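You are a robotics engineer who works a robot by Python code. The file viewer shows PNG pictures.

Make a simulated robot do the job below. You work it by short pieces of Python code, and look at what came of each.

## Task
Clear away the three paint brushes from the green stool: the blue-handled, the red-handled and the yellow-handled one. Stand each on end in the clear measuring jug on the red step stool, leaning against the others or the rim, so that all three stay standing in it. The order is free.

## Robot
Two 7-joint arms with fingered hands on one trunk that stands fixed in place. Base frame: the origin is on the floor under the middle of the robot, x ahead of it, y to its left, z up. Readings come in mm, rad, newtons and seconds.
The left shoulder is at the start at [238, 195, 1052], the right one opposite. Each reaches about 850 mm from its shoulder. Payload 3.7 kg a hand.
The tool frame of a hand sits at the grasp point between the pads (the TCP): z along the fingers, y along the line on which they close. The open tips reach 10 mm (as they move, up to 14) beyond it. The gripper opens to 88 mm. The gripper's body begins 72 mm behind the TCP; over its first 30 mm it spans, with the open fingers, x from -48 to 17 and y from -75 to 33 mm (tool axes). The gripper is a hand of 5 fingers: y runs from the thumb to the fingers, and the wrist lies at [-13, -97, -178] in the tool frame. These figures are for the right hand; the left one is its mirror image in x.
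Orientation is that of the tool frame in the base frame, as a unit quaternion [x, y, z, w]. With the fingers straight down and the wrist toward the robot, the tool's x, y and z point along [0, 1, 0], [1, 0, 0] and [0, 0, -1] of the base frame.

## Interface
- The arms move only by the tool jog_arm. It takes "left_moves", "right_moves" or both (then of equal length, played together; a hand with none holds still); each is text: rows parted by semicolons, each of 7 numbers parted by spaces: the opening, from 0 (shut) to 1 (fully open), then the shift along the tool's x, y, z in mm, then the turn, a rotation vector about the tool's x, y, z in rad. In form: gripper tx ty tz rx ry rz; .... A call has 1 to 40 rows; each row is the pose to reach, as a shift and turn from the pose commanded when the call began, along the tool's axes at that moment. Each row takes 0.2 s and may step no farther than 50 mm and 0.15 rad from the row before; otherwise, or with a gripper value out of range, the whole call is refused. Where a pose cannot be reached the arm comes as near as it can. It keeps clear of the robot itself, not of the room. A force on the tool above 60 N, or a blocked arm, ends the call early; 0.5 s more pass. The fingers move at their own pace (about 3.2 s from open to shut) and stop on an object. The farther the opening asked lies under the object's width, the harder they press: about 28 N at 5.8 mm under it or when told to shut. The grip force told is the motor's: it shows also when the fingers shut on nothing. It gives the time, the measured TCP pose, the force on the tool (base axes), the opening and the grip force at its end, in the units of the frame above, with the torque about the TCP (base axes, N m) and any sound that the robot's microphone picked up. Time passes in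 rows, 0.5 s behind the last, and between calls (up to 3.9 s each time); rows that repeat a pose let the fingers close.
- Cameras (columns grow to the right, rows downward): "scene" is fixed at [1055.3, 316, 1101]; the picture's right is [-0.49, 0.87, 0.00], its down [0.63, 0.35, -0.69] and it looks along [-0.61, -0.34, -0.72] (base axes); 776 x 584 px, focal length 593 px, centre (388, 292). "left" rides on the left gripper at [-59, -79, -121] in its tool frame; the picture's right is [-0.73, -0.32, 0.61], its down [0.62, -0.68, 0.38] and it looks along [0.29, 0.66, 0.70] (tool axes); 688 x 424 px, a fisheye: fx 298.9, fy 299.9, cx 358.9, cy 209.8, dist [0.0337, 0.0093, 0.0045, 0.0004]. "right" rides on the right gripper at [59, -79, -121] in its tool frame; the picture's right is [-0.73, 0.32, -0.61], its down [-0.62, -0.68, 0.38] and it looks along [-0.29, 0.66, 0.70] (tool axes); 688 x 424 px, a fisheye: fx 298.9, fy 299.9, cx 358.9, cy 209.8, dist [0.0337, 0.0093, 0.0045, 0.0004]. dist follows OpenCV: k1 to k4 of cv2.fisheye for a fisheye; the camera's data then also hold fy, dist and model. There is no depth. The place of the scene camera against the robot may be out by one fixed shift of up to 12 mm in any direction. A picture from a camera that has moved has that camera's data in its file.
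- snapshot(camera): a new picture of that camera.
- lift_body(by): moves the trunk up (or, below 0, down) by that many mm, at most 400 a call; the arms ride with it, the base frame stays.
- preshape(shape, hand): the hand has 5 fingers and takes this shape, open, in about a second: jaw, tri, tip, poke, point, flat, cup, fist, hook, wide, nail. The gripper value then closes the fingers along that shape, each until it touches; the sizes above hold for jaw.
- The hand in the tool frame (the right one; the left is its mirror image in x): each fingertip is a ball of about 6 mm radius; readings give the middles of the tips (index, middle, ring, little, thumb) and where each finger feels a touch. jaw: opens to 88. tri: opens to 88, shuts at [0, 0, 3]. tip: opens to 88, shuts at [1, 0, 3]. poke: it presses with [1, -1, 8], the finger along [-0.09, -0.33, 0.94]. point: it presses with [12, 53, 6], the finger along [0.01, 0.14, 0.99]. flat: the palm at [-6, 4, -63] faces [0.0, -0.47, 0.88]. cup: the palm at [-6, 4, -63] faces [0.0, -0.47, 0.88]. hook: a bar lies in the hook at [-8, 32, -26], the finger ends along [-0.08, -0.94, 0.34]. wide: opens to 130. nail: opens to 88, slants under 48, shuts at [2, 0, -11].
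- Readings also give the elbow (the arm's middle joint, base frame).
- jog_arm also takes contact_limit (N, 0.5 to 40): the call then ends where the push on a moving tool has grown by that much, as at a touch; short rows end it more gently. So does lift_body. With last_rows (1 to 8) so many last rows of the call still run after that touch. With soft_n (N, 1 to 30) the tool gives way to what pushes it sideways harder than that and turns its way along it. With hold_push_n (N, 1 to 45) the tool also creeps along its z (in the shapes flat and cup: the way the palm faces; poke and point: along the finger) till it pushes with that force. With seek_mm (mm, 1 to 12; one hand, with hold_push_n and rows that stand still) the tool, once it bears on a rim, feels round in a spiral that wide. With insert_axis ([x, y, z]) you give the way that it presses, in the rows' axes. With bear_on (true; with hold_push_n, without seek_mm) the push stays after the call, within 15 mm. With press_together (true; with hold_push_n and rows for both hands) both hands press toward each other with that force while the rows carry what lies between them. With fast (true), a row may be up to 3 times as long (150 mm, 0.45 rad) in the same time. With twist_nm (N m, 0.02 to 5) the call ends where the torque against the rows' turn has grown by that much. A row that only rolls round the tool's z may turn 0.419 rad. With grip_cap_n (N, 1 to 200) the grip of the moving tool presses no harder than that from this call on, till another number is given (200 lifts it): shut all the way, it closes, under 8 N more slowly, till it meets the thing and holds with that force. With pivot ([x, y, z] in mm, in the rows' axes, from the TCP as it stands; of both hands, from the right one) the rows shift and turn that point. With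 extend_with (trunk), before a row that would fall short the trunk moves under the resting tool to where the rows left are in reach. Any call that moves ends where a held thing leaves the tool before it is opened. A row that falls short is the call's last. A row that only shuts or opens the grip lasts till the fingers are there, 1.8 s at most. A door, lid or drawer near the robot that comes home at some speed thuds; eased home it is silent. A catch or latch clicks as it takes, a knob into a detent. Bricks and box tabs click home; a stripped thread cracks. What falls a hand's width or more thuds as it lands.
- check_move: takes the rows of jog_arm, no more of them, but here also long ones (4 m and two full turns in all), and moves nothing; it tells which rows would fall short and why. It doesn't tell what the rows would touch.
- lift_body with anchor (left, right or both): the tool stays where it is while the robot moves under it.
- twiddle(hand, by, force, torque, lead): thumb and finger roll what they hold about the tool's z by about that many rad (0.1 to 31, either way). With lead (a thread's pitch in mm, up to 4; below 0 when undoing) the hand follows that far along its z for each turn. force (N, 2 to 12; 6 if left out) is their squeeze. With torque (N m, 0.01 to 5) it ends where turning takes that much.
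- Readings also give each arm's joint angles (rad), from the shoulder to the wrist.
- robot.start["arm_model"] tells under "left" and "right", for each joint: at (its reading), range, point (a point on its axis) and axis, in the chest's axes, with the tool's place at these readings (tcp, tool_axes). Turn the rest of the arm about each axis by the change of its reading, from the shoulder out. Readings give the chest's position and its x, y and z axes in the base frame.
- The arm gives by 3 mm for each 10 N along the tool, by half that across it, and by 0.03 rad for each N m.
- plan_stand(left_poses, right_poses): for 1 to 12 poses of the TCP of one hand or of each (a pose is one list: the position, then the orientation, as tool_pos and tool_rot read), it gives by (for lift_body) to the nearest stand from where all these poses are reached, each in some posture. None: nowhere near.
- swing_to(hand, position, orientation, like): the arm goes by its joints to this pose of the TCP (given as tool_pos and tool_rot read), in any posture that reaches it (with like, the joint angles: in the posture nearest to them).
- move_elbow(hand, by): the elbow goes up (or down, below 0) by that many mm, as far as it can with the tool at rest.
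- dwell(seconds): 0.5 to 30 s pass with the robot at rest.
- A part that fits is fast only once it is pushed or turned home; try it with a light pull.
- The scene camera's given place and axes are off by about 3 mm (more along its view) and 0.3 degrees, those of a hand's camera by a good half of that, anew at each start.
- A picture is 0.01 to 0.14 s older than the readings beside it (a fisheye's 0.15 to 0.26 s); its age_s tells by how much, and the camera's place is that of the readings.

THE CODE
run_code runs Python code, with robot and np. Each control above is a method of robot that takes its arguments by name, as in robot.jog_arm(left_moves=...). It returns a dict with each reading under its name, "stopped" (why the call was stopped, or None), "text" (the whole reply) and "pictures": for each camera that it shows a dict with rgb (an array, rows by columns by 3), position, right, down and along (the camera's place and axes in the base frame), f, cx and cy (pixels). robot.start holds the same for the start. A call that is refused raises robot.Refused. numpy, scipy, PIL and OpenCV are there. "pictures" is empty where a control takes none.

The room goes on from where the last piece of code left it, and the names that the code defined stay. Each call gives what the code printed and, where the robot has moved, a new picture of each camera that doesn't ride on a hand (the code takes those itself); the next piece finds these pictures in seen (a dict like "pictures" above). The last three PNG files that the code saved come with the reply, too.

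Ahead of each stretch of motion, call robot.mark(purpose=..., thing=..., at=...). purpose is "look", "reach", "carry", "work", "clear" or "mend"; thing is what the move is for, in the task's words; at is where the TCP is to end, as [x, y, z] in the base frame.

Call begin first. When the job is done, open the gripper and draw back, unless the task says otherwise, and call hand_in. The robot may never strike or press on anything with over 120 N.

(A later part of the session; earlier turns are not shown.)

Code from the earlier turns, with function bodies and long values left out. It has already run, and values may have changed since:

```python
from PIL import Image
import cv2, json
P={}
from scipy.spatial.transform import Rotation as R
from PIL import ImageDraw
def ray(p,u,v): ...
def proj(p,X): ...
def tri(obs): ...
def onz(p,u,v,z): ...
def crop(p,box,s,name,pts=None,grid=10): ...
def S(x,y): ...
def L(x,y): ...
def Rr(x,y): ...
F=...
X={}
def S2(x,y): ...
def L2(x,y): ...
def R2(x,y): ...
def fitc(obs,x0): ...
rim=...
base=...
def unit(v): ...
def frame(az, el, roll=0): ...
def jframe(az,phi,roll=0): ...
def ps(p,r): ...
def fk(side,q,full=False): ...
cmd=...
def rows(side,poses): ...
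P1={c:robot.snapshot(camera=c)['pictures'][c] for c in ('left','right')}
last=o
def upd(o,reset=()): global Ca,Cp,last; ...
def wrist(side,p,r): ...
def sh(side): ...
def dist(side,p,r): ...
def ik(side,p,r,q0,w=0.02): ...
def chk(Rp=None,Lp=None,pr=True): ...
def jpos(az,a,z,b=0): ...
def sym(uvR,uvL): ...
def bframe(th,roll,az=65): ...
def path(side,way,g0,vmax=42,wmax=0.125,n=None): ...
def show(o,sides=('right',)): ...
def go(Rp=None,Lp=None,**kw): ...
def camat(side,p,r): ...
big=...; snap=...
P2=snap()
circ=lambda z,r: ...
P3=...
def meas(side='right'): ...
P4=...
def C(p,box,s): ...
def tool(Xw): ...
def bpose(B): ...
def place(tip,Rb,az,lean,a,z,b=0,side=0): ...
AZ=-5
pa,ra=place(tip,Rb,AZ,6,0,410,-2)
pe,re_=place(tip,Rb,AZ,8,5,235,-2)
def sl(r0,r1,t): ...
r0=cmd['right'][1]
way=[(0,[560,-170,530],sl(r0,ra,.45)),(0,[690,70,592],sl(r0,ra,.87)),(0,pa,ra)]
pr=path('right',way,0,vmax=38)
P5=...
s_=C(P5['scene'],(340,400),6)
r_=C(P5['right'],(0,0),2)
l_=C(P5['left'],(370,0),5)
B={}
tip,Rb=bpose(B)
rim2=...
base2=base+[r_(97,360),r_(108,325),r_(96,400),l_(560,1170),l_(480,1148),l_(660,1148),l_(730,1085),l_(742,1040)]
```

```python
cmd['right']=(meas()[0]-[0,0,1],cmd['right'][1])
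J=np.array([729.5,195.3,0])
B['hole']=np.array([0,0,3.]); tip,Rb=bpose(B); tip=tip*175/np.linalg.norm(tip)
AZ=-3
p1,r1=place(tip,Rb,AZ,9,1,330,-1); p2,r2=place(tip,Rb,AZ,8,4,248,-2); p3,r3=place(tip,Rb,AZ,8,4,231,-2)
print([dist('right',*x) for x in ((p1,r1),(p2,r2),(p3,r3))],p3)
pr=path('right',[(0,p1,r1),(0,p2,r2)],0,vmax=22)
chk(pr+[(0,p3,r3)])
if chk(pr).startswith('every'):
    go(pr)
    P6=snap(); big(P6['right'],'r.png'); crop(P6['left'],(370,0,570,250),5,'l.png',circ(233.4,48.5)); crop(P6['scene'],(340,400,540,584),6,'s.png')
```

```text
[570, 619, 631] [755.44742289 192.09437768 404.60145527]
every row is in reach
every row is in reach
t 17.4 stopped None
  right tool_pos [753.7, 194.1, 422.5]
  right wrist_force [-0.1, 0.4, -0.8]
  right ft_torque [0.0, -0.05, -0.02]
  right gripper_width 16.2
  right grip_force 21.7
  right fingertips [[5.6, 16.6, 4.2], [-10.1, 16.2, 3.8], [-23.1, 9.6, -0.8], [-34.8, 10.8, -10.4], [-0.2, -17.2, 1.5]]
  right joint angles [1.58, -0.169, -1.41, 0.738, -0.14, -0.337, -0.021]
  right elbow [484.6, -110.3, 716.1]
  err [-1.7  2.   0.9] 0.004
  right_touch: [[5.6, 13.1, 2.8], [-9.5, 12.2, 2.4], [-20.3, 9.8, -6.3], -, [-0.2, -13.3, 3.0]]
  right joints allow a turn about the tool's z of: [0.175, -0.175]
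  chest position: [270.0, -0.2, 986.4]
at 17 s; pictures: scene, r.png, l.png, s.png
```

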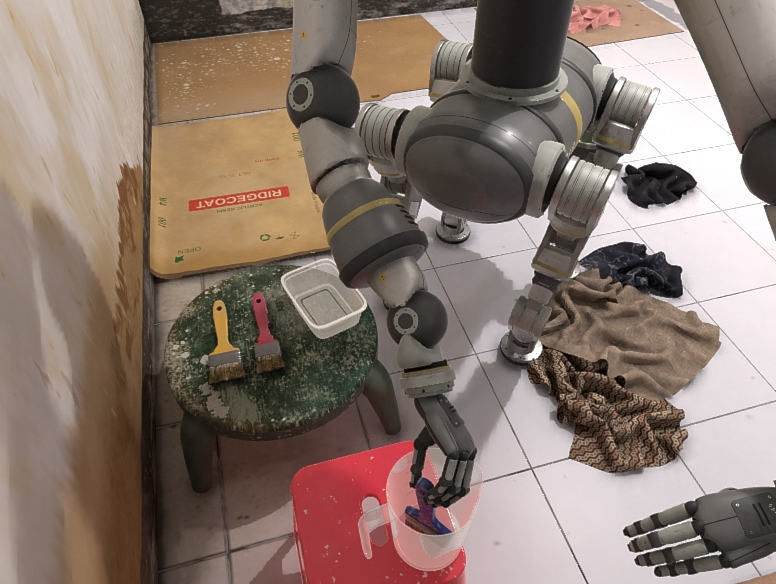

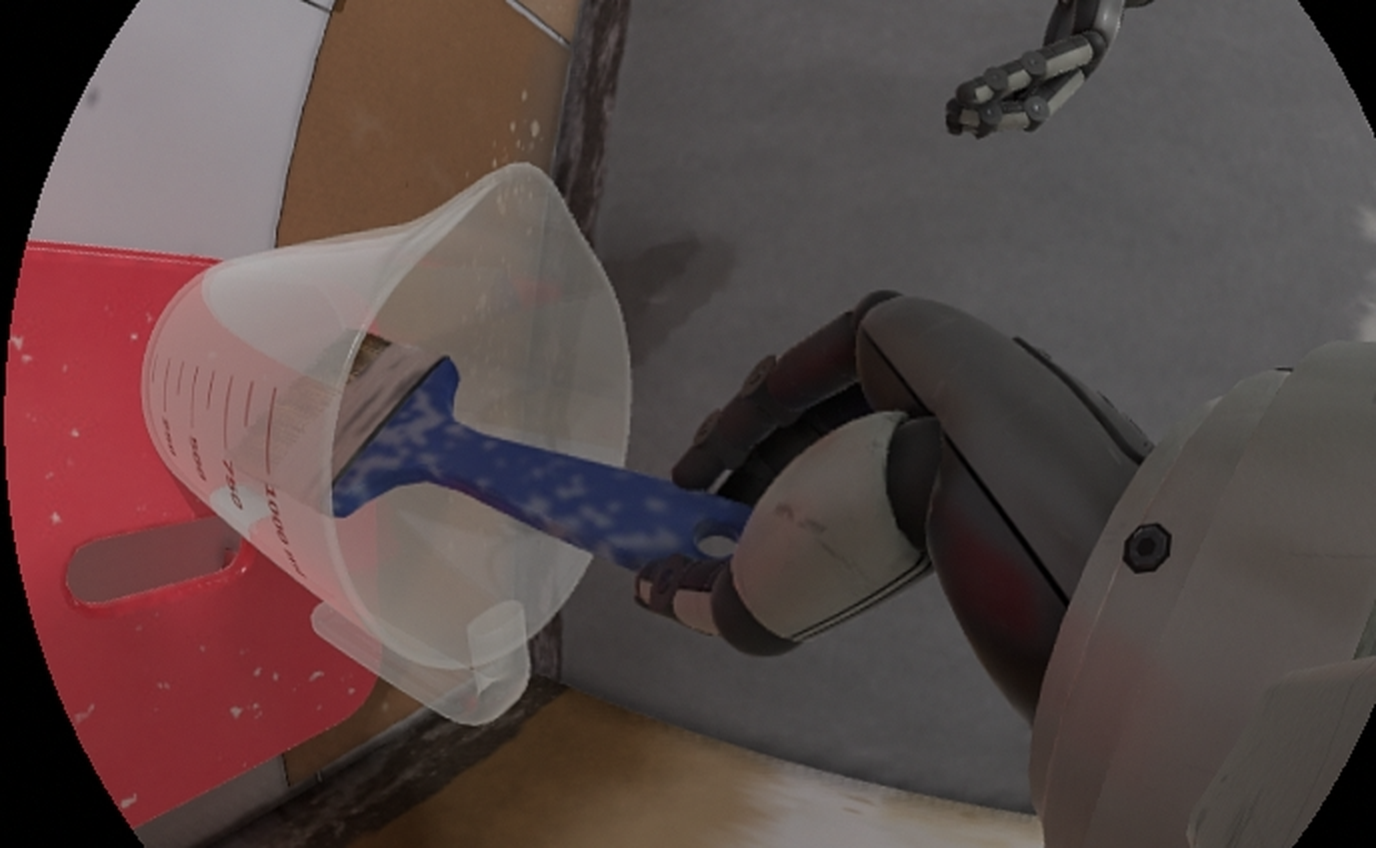

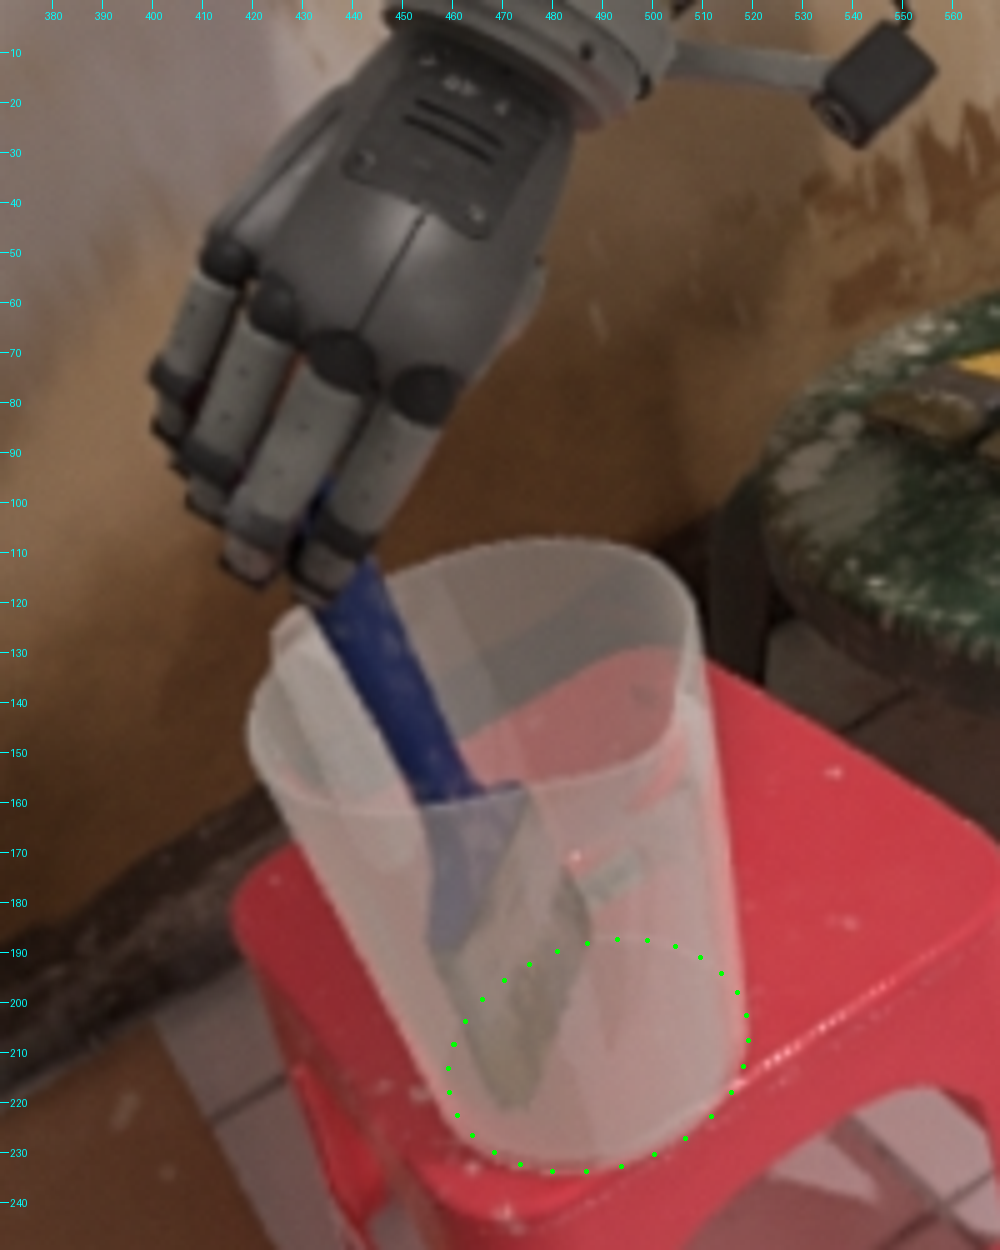

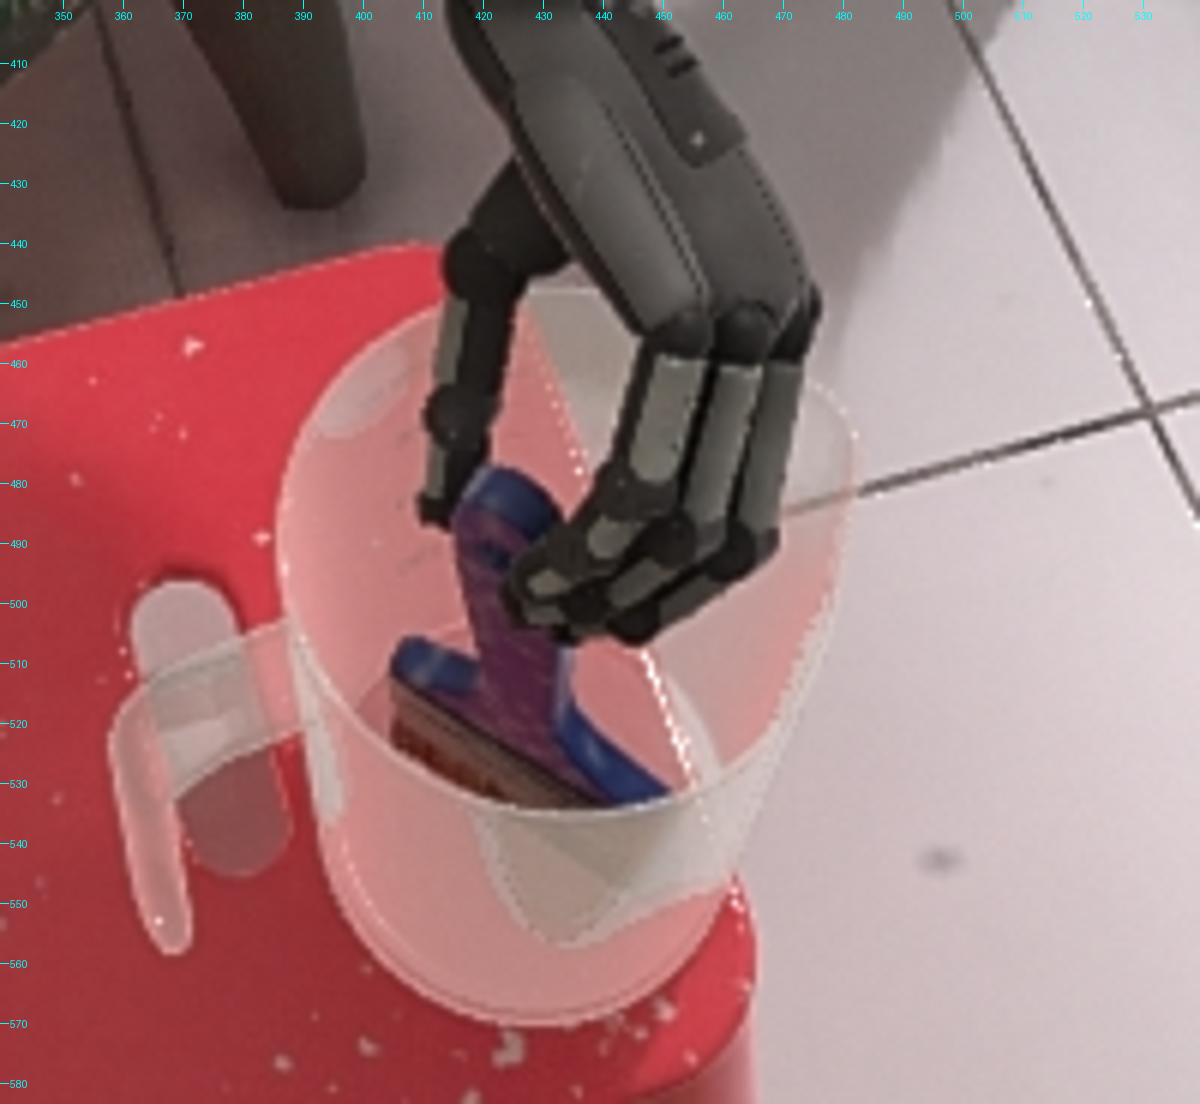

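```python
p3,r3=place(tip,Rb,AZ,10,5,232,-3); print(dist('right',p3,r3))
p0,r0=cmd['right']
pr=[(0,p0+(p3-p0)*t,sl(r0,r3,t)) for t in np.linspace(0,1,8)[1:]]
if chk(pr).startswith('every'):
    go(pr,contact_limit=2.0)
    P6=snap(); big(P6['right'],'r.png'); crop(P6['left'],(370,0,570,250),5,'l.png',circ(233.4,48.5))
    print(meas()[0]+meas()[1].apply(tip))
```

```text
634
every row is in reach
t 19.0 stopped stopped in row 6 (right hand): the force on the tool changed by as much as was asked; the commanded pose now lies on the row's line, as far along as the tool got
  right tool_pos [759.3, 193.4, 414.6]
  right wrist_force [-0.2, -0.3, -0.9]
  right ft_torque [-0.04, -0.01, 0.0]
  right gripper_width 16.2
  right grip_force 21.6
  right fingertips [[5.6, 16.6, 4.2], [-8.8, 16.4, 3.9], [-23.1, 9.6, -0.8], [-34.8, 10.8, -10.4], [-0.2, -17.2, 1.5]]
  right joint angles [1.593, -0.206, -1.422, 0.641, -0.098, -0.281, -0.031]
  right elbow [480.5, -97.6, 720.7]
  err [-3.1  2.7  9.9] 0.014
  right_touch: [[4.6, 13.0, 3.4], [-8.9, 13.1, 3.5], [-19.6, 9.7, -5.5], -, [-0.4, -13.3, 1.0]]
  right joints allow a turn about the tool's z of: [0.0, 0.0]
  chest position: [270.0, -0.2, 986.4]
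  stopped in row 6 (right hand): the force on the tool changed by as much as was asked; the commanded pose now lies on the row's line, as far along as the tool got
[733.67291668 194.81677601 241.49238796]
at 19 s; pictures: scene, r.png, l.png
```

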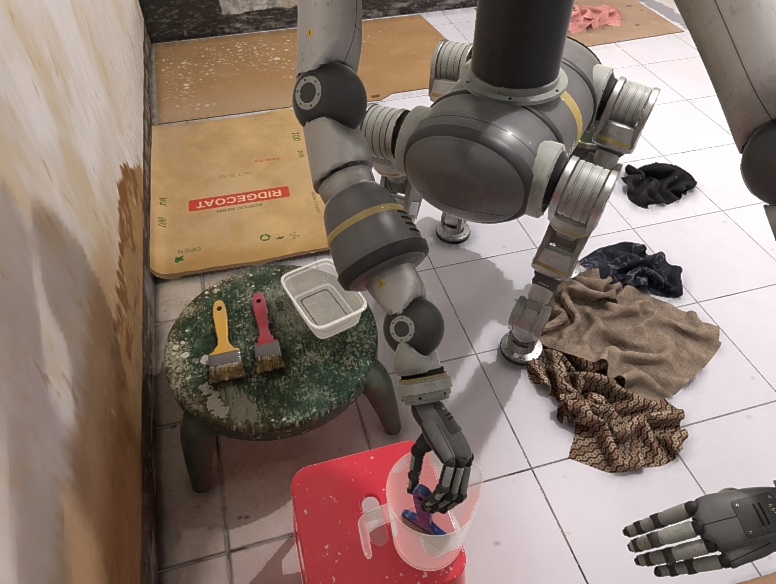

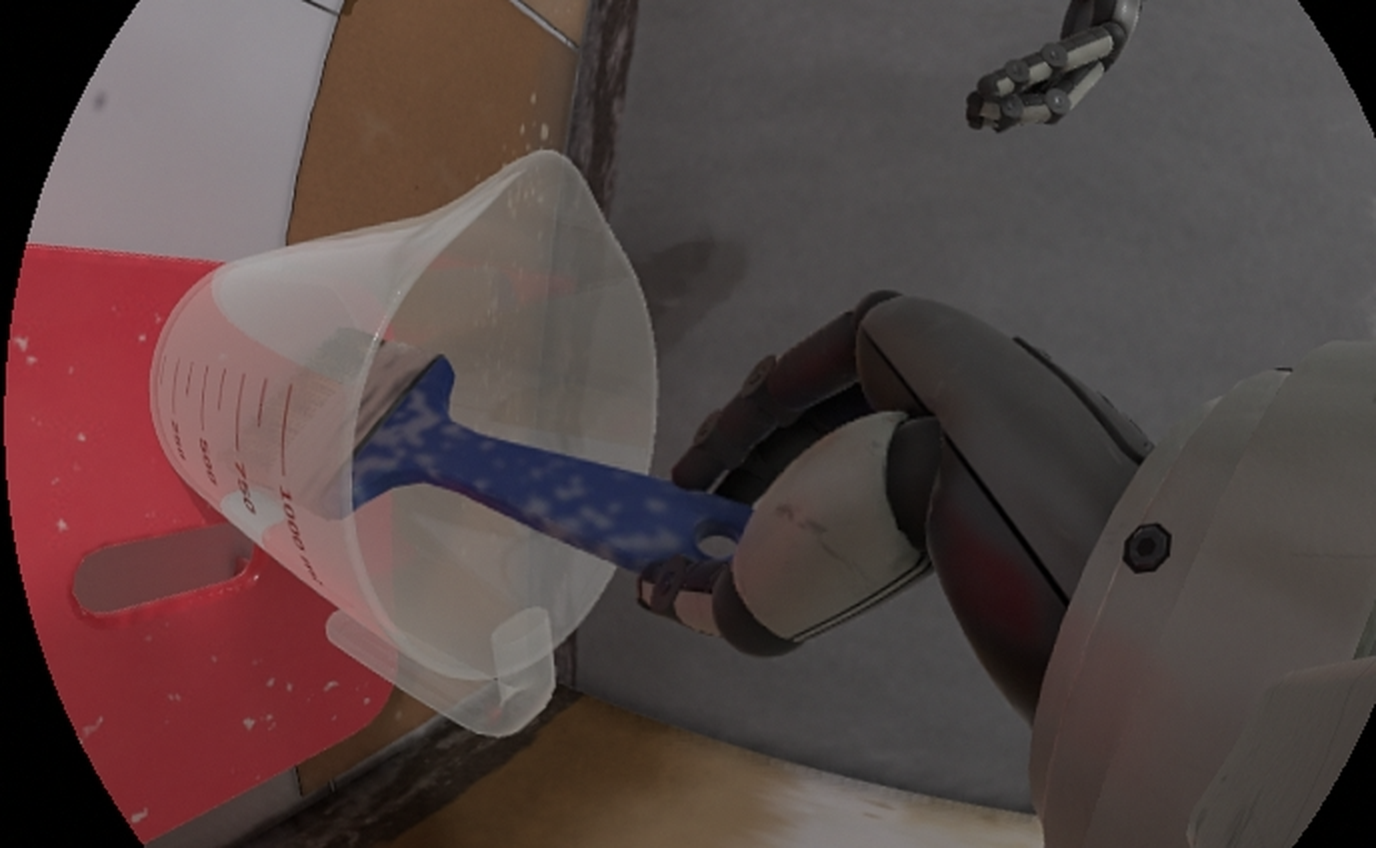

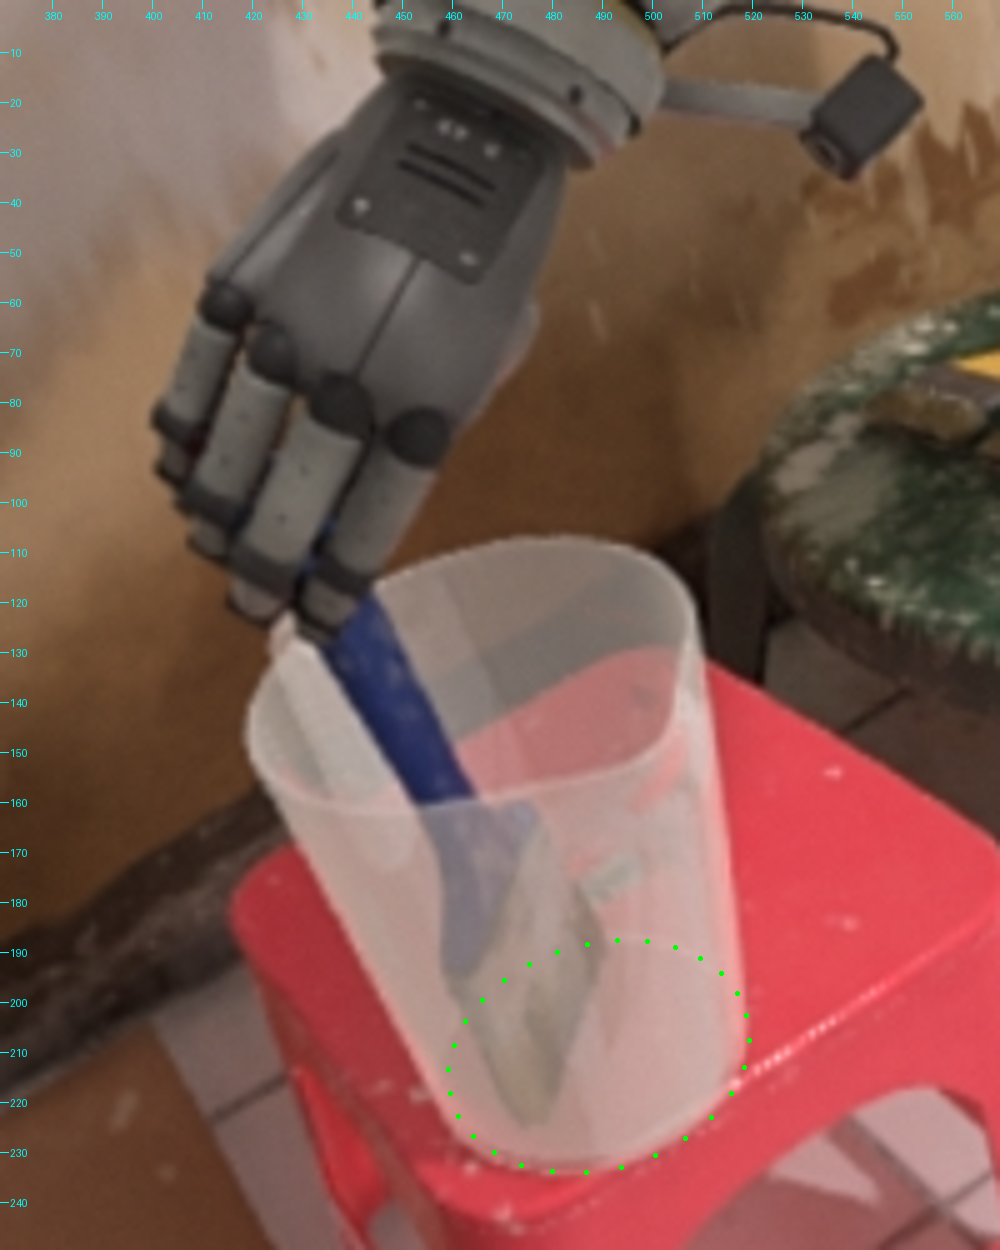

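```python
p0,r0=cmd['right']
robot.mark(purpose='clear',thing='blue-handled paint brush',at=list(p0+[-50,-5,65]))
go([(0.5,p0,r0)])
P7=snap(); big(P7['right'],'r.png'); crop(P7['left'],(370,0,570,250),5,'l.png',circ(233.4,48.5)); crop(P7['scene'],(340,400,540,584),6,'s.png')
```

```text
t 20.6 stopped None
  right tool_pos [759.3, 193.4, 414.6]
  right wrist_force [0.4, -0.8, -0.6]
  right ft_torque [0.02, 0.01, -0.03]
  right gripper_width 43.2
  right grip_force 0.1
  right fingertips [[5.1, 27.9, 2.7], [-8.9, 28.5, 3.1], [-23.1, 27.7, -0.4], [-36.4, 29.3, -10.2], [-1.1, -28.5, 2.5]]
  right joint angles [1.593, -0.208, -1.422, 0.639, -0.098, -0.281, -0.031]
  right elbow [480.5, -97.6, 720.7]
  err [0. 0. 0.] 0.0
  left_mean force: [-0.02, 0.08, -0.28]
  right_mean force: [0.15, 0.01, -0.15]
  right joints allow a turn about the tool's z of: [0.0, 0.0]
  chest position: [270.0, -0.2, 986.4]
at 21 s; pictures: scene, r.png, l.png, s.png
```

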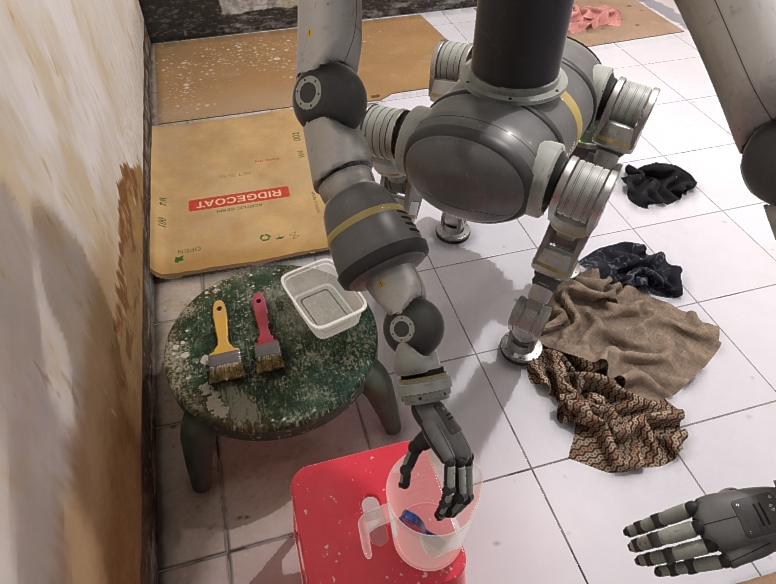

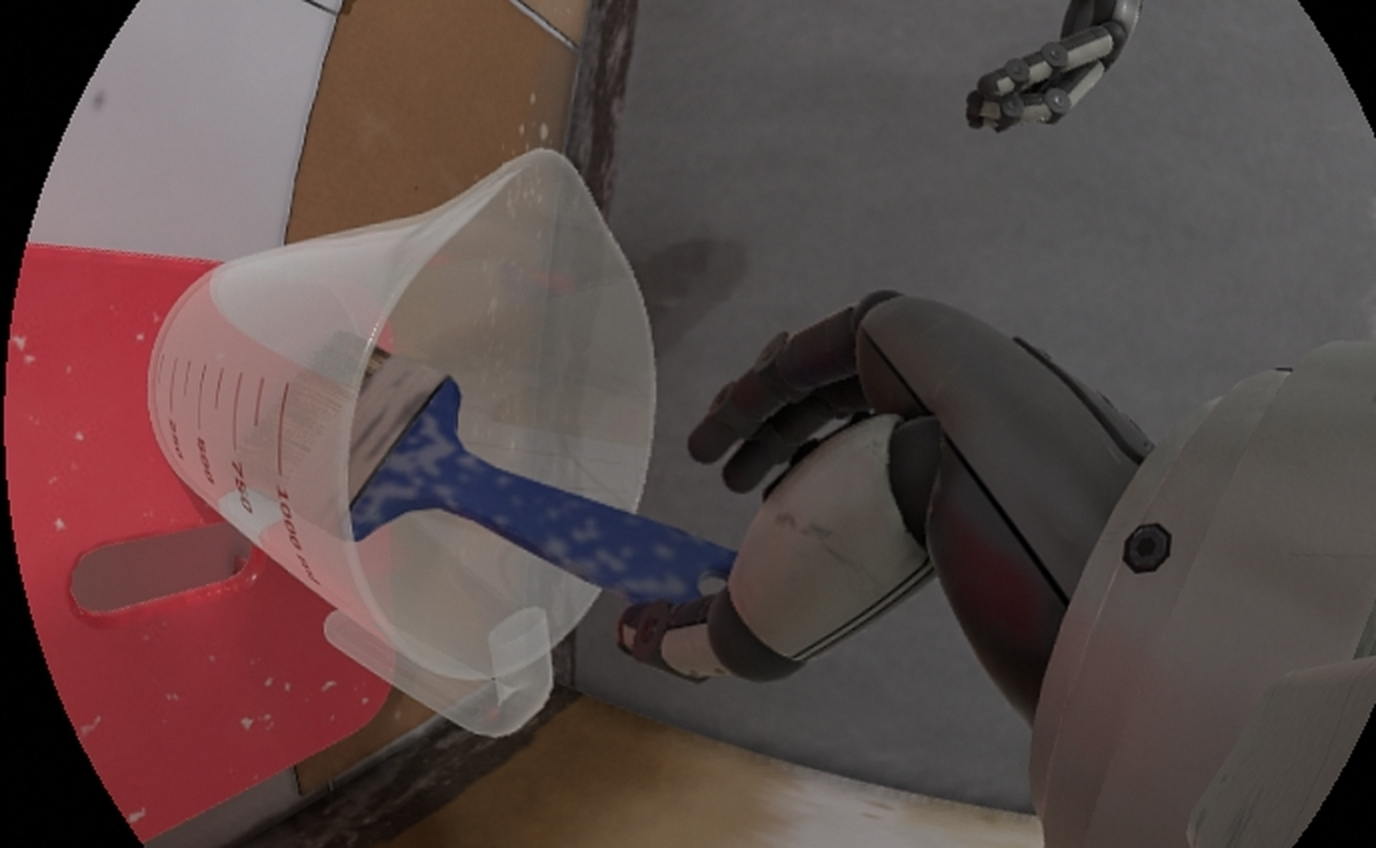

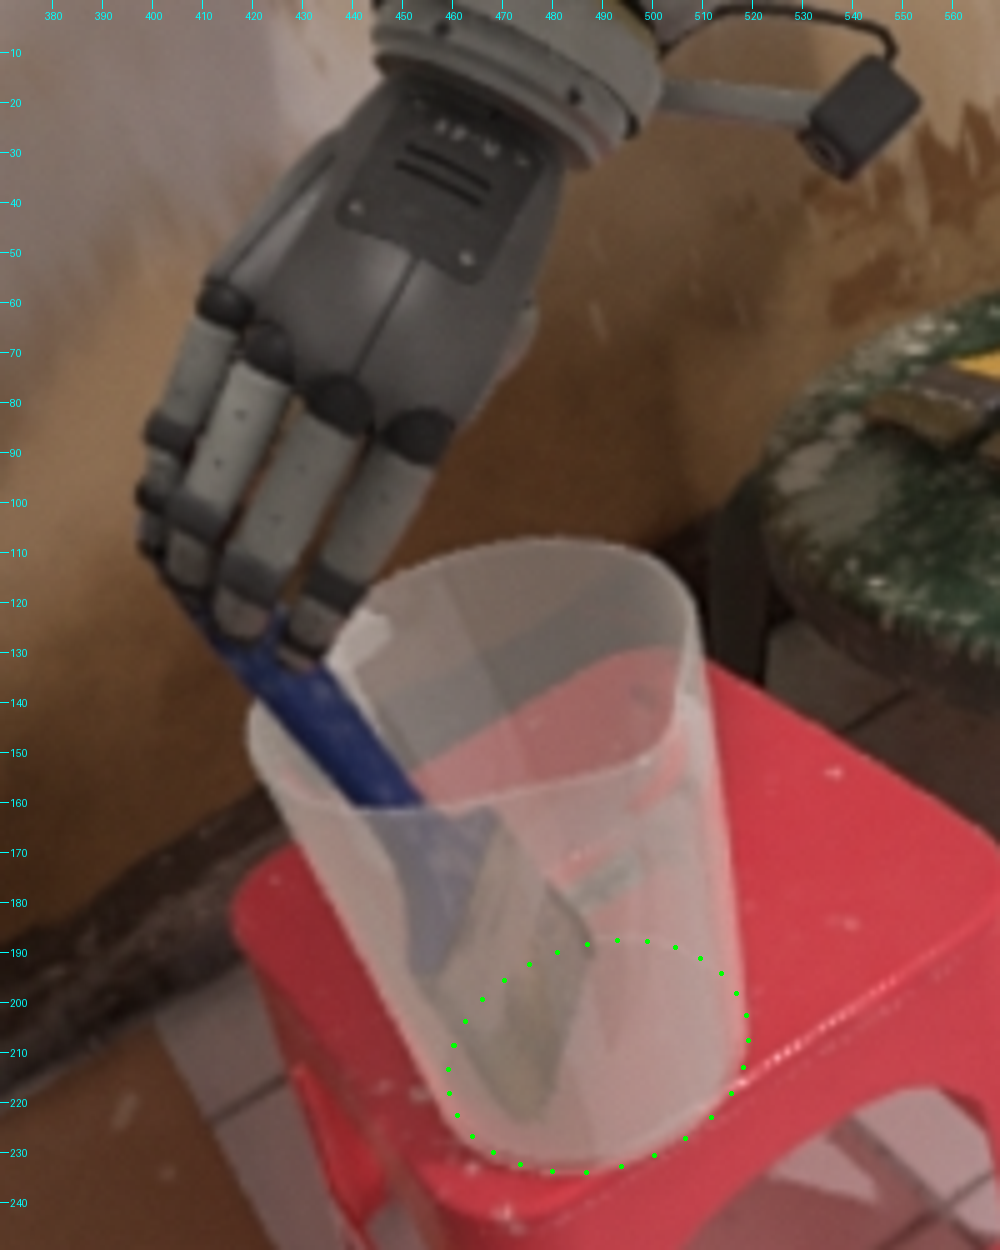

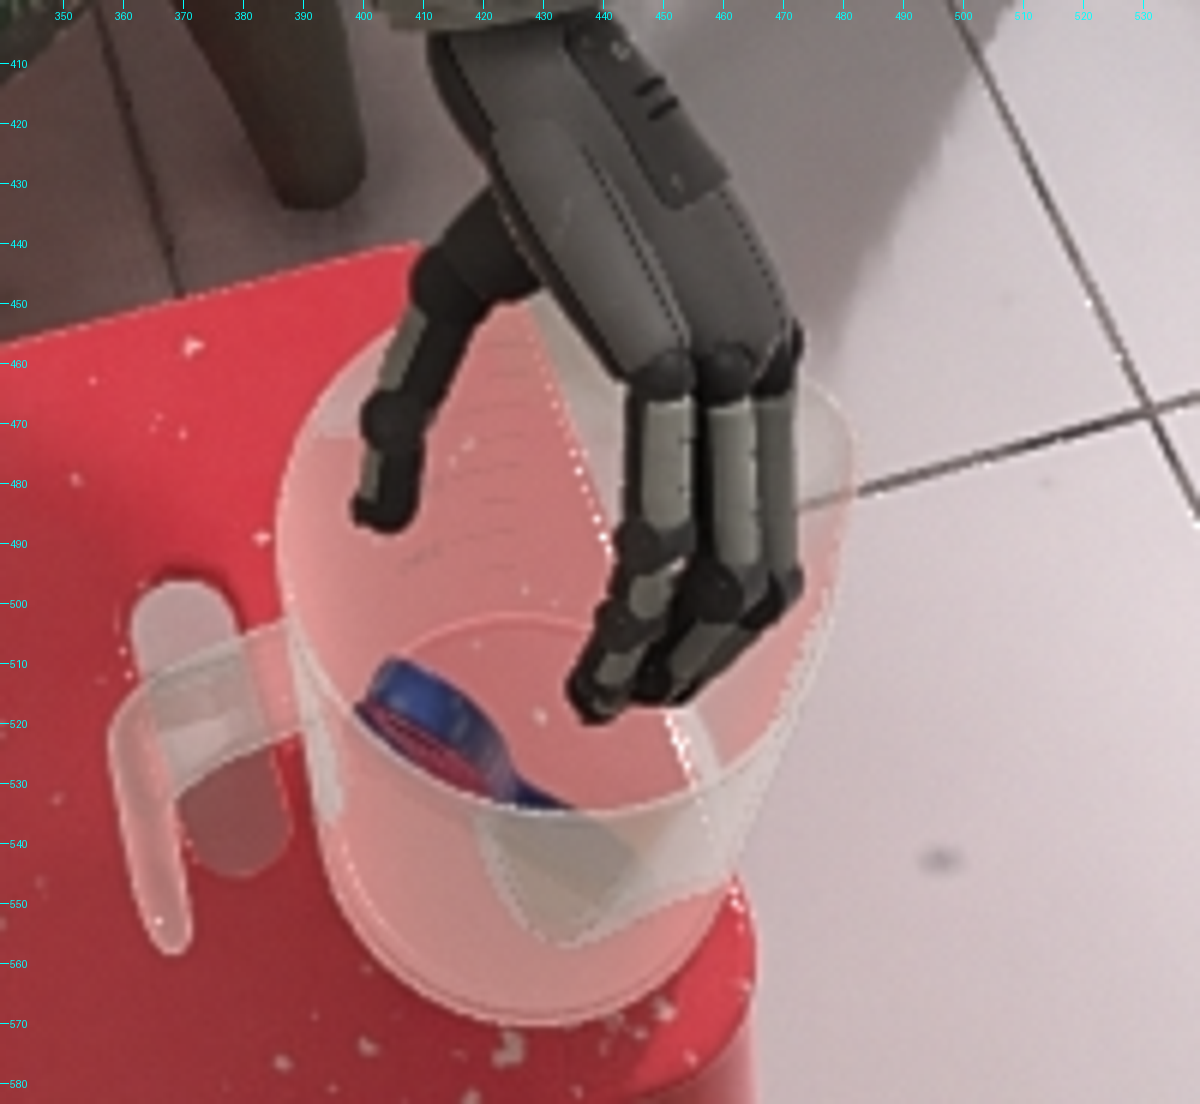

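```python
ua=unit([np.cos(np.radians(44.5)),np.sin(np.radians(44.5)),0]); va=np.array([ua[1],-ua[0],0])
def ortho(p,c,z,hu,hv,res):
    U,V=np.meshgrid(np.arange(-hu,hu,res),np.arange(-hv,hv,res))
    W=np.array([c[0],c[1],z])+U[...,None]*ua+V[...,None]*va
    uv=proj(p,W).astype(np.float32); return cv2.remap(p['rgb'],uv[...,0],uv[...,1],cv2.INTER_CUBIC)
def ncc(a,b):
    f=lambda x:(lambda g:cv2.GaussianBlur(g,(0,0),1.5)-cv2.GaussianBlur(g,(0,0),8))(x.astype(np.float32).mean(2))
    a,b=f(a),f(b); a-=a.mean(); b-=b.mean(); return (a*b).sum()/np.sqrt((a*a).sum()*(b*b).sum())
zs=np.arange(194,214,.5)
for c in [(590,-385),(620,-370),(640,-170),(540,-130),(420,-370)]:
    out=[]
    for a,b in [(P['right'],P2['right']),(P1['right'],P3['right']),(P['scene'],P2['right']),(P['scene'],P3['right']),(P1['left'],P3['right']),(P['scene'],P4['right'])]:
        sc=[ncc(ortho(a,c,z,28,18,1),ortho(b,c,z,28,18,1)) for z in zs]; out.append((float(zs[np.nanargmax(sc)]) if np.isfinite(sc).any() else None,round(float(np.max(sc)),2)))
    print(c,out)
r2=C(P2['right'],(175,60),7); r3_=C(P3['right'],(0,0),2); r4=C(P4['right'],(0,0),2)
print(tri(F['y_hole']+[r2(1186,753),r3_(749,285),r4(634,421)]),tri(F['r_hole']+[r2(851,998),r3_(650,353)]))
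ims=[]
for p in (P['scene'],P1['right'],P2['right']):
    im=Image.fromarray(ortho(p,(545,-297),215,115,75,0.33)); d=ImageDraw.Draw(im)
    for v in range(-70,71,10): d.line([0,(v+75)/.33,10,(v+75)/.33],fill='cyan'); d.text((12,(v+75)/.33-5),str(v),fill='cyan')
    for u in range(-110,111,10): d.line([(u+115)/.33,0,(u+115)/.33,8],fill='cyan'); d.text(((u+115)/.33-8,10),str(u),fill='cyan')
    for k in ('y_hole','r_hole'):
        v=(X[k]-[545,-297,0])@va; d.line([0,(v+75)/.33,700,(v+75)/.33],fill='lime')
    ims.append(np.array(im))
Image.fromarray(np.vstack(ims)).save('s.png')
```

```text
(590, -385) [(201.0, 0.92), (200.0, 0.98), (203.5, 0.96), (202.0, 0.92), (200.5, 0.86), (203.0, 0.9)]
(620, -370) [(201.0, 0.96), (199.5, 0.99), (203.0, 0.98), (202.0, 0.97), (200.5, 0.9), (202.5, 0.96)]
(640, -170) [(201.5, 0.93), (198.5, 0.87), (202.0, 0.66), (201.0, 0.67), (200.0, 0.9), (201.0, 0.83)]
(540, -130) [(208.5, 0.05), (196.0, 0.07), (213.5, 0.23), (200.0, 0.14), (198.0, 0.19), (200.5, 0.43)]
code25:9: RuntimeWarning: invalid value encountered in scalar divide
  a,b=f(a),f(b); a-=a.mean(); b-=b.mean(); return (a*b).sum()/np.sqrt((a*a).sum()*(b*b).sum())
(420, -370) [(198.5, 0.89), (194.0, 0.27), (205.5, 0.89), (210.0, 0.24), (None, nan), (204.5, 0.38)]
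(array([ 517.2, -379.3,  214.2]), [0.7, 0.7, 1.3, 0.6, 1.2, 0.4]) (array([ 461.2, -323.5,  214.4]), [0.8, 0.7, 1.1, 0.4, 0.8])
at 21 s; pictures: s.png
```

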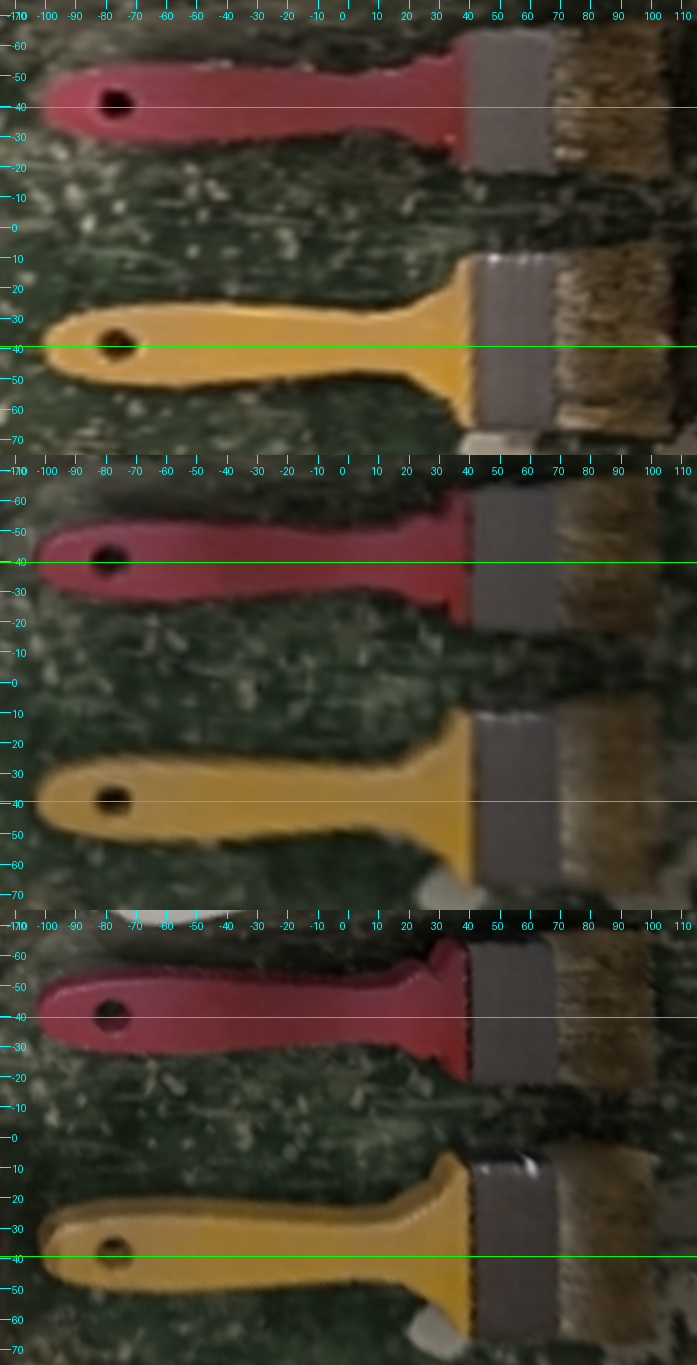

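```python
fy=frame(44.8,-13); gy=np.array([517.2,-379.3,0])+12*ua+[0,0,212.7]
p0,r0=cmd['right']
way=[(0.5,p0+[-40,-12,58],r0),(0.55,[620,-60,470],sl(r0,fy,.35)),(0.58,[535,-315,330],sl(r0,fy,.9)),(0.58,gy+[-2,-2,38],fy)]
pr=path('right',way,0.5,vmax=42); print(len(pr))
if chk(pr+[(0.58,gy,fy)]).startswith('every'):
    robot.mark(purpose='reach',thing='yellow-handled paint brush',at=list(gy))
    go(pr)
    P8=snap(); crop(P8['right'],(120,120,460,380),4,'r.png',[X[k] for k in X if k[0] in 'yr']); crop(P8['left'],(370,50,570,250),5,'l.png',circ(233.4,48.5))
```

```text
26
every row is in reach
t 26.2 stopped None
  right tool_pos [522.6, -374.4, 248.0]
  right wrist_force [-0.1, -0.1, -0.1]
  right ft_torque [0.02, 0.02, 0.02]
  right gripper_width 49.6
  right grip_force 0.0
  right fingertips [[5.1, 30.4, 2.9], [-9.3, 31.0, 3.0], [-23.2, 32.4, -0.2], [-36.4, 34.3, -9.2], [-0.5, -32.0, 2.3]]
  right joint angles [0.667, 0.41, -0.223, 1.038, -0.689, -0.297, 1.904]
  right elbow [229.2, -323.1, 662.9]
  err [-1.2 -1.5 -2.7] 0.008
  right joints allow a turn about the tool's z of: [2.269, -1.222]
  chest position: [270.1, -0.3, 986.3]
at 26 s; pictures: scene, r.png, l.png
```

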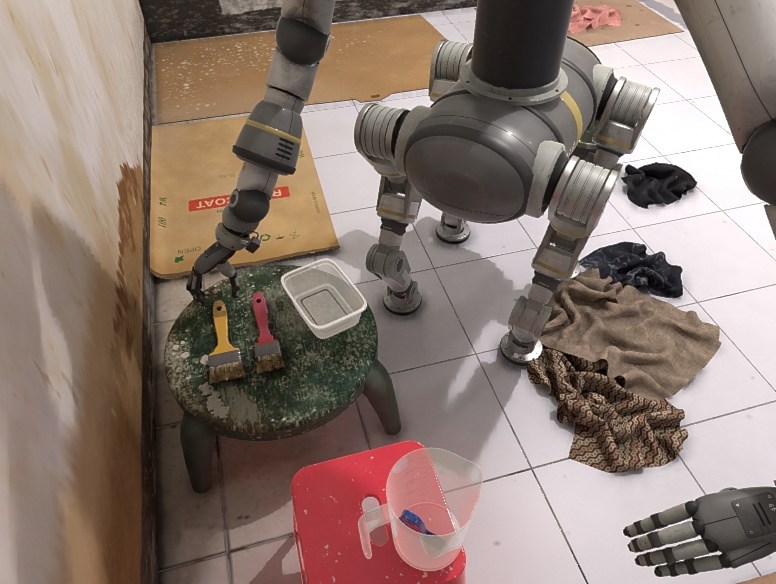

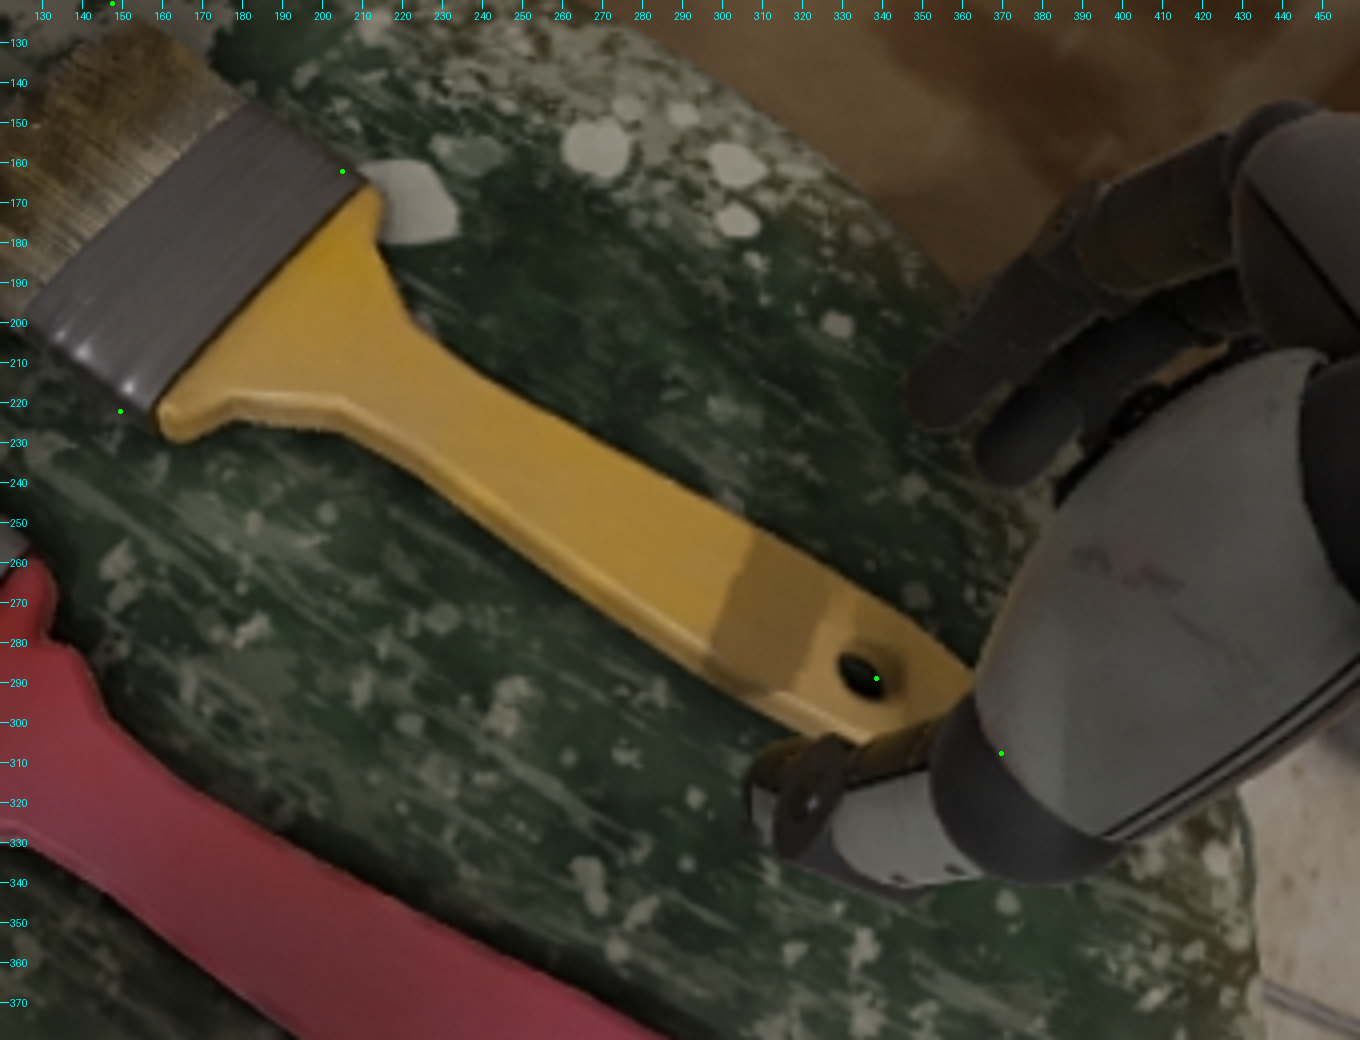

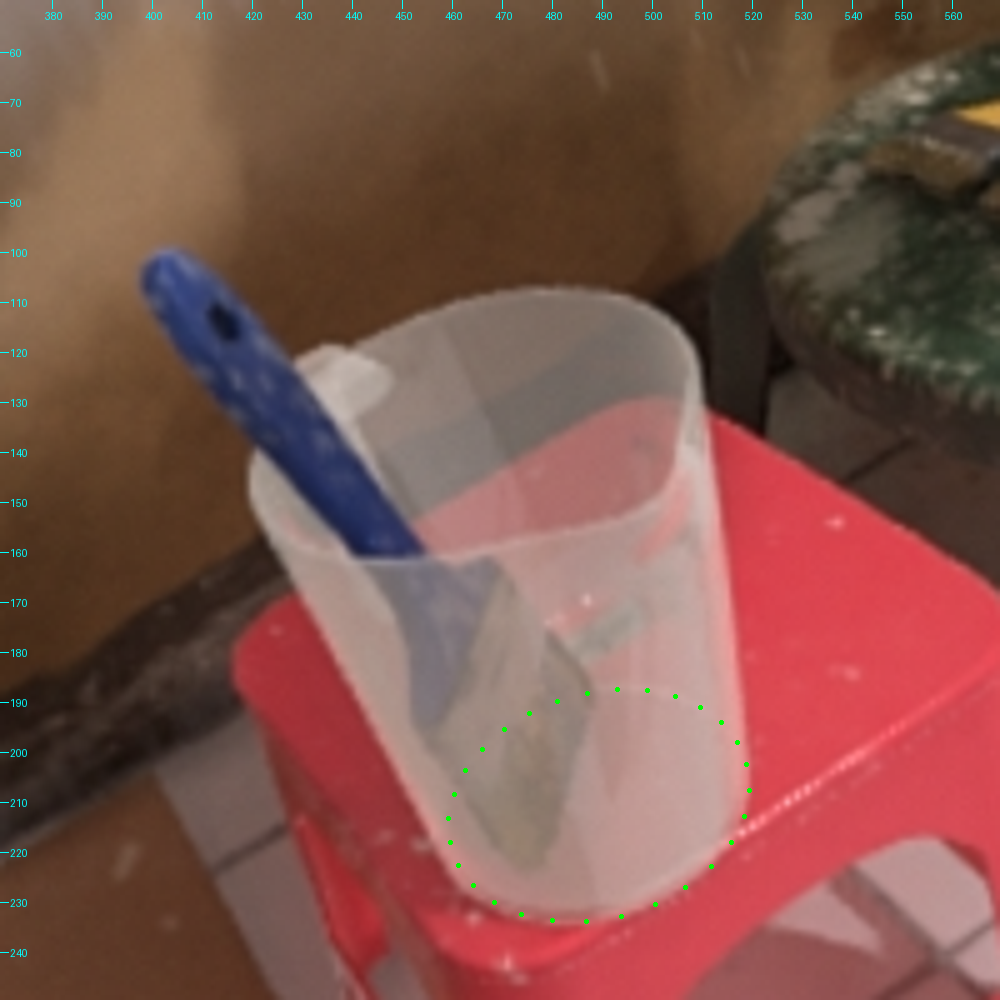

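```python
print((meas()[1]*cmd['right'][1].inv()).as_rotvec().round(4))
cmd['right']=(meas()[0],sl(cmd['right'][1],meas()[1],.7))
p0,r0=cmd['right']; gy=gy+0.5*va
pr=[]
for z,t in [(242,.3),(236,.6),(230,.85),(225,1),(220,1),(217,1),(215,1),(213.5,1),(212,1),(210.5,1),(209,1)]:
    p=p0+(gy-p0)*t; p[2]=z; pr.append((0.5,p,sl(r0,fy,t)))
if chk(pr).startswith('every'):
    go(pr,contact_limit=2.5)
    print([(meas()[0]+meas()[1].apply(t)).round(1) for t in last['right_fingertips']])
    P9=snap('right'); crop(P9['right'],(120,120,460,380),4,'r.png')
```

```text
[ 0.0074  0.0024 -0.0007]
every row is in reach
t 29.3 stopped stopped in row 11 (right hand): the force on the tool changed by as much as was asked; the commanded pose now lies on the row's line, as far along as the tool got
  right tool_pos [525.0, -369.6, 211.9]
  right wrist_force [0.3, 0.6, 0.9]
  right ft_torque [-0.03, 0.0, -0.04]
  right gripper_width 43.6
  right grip_force 0.1
  right fingertips [[4.9, 28.0, 3.0], [-8.8, 27.9, 3.4], [-23.0, 28.1, -0.4], [-36.5, 30.1, -11.3], [0.7, -28.0, 1.8]]
  right joint angles [0.81, 0.229, 0.056, 0.707, -1.55, -0.098, 2.426]
  right elbow [274.4, -271.9, 646.7]
  err [-1.1  1.6  2.9] 0.003
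  right_touch: [-, -, [-25.4, 28.4, 7.3], -, -]
  right joints allow a turn about the tool's z of: [0.0, 0.0]
  chest position: [269.8, -0.2, 986.7]
  stopped in row 11 (right hand): the force on the tool changed by as much as was asked; the commanded pose now lies on the row's line, as far along as the tool got
[array([ 548.6, -385.7,  210.1]), array([ 539.1, -394.9,  206.7]), array([ 528.8, -405.4,  207.2]), array([ 519.1, -417.8,  214.8]), array([ 506.1, -348.9,  210.3])]
at 29 s; pictures: scene, r.png
```

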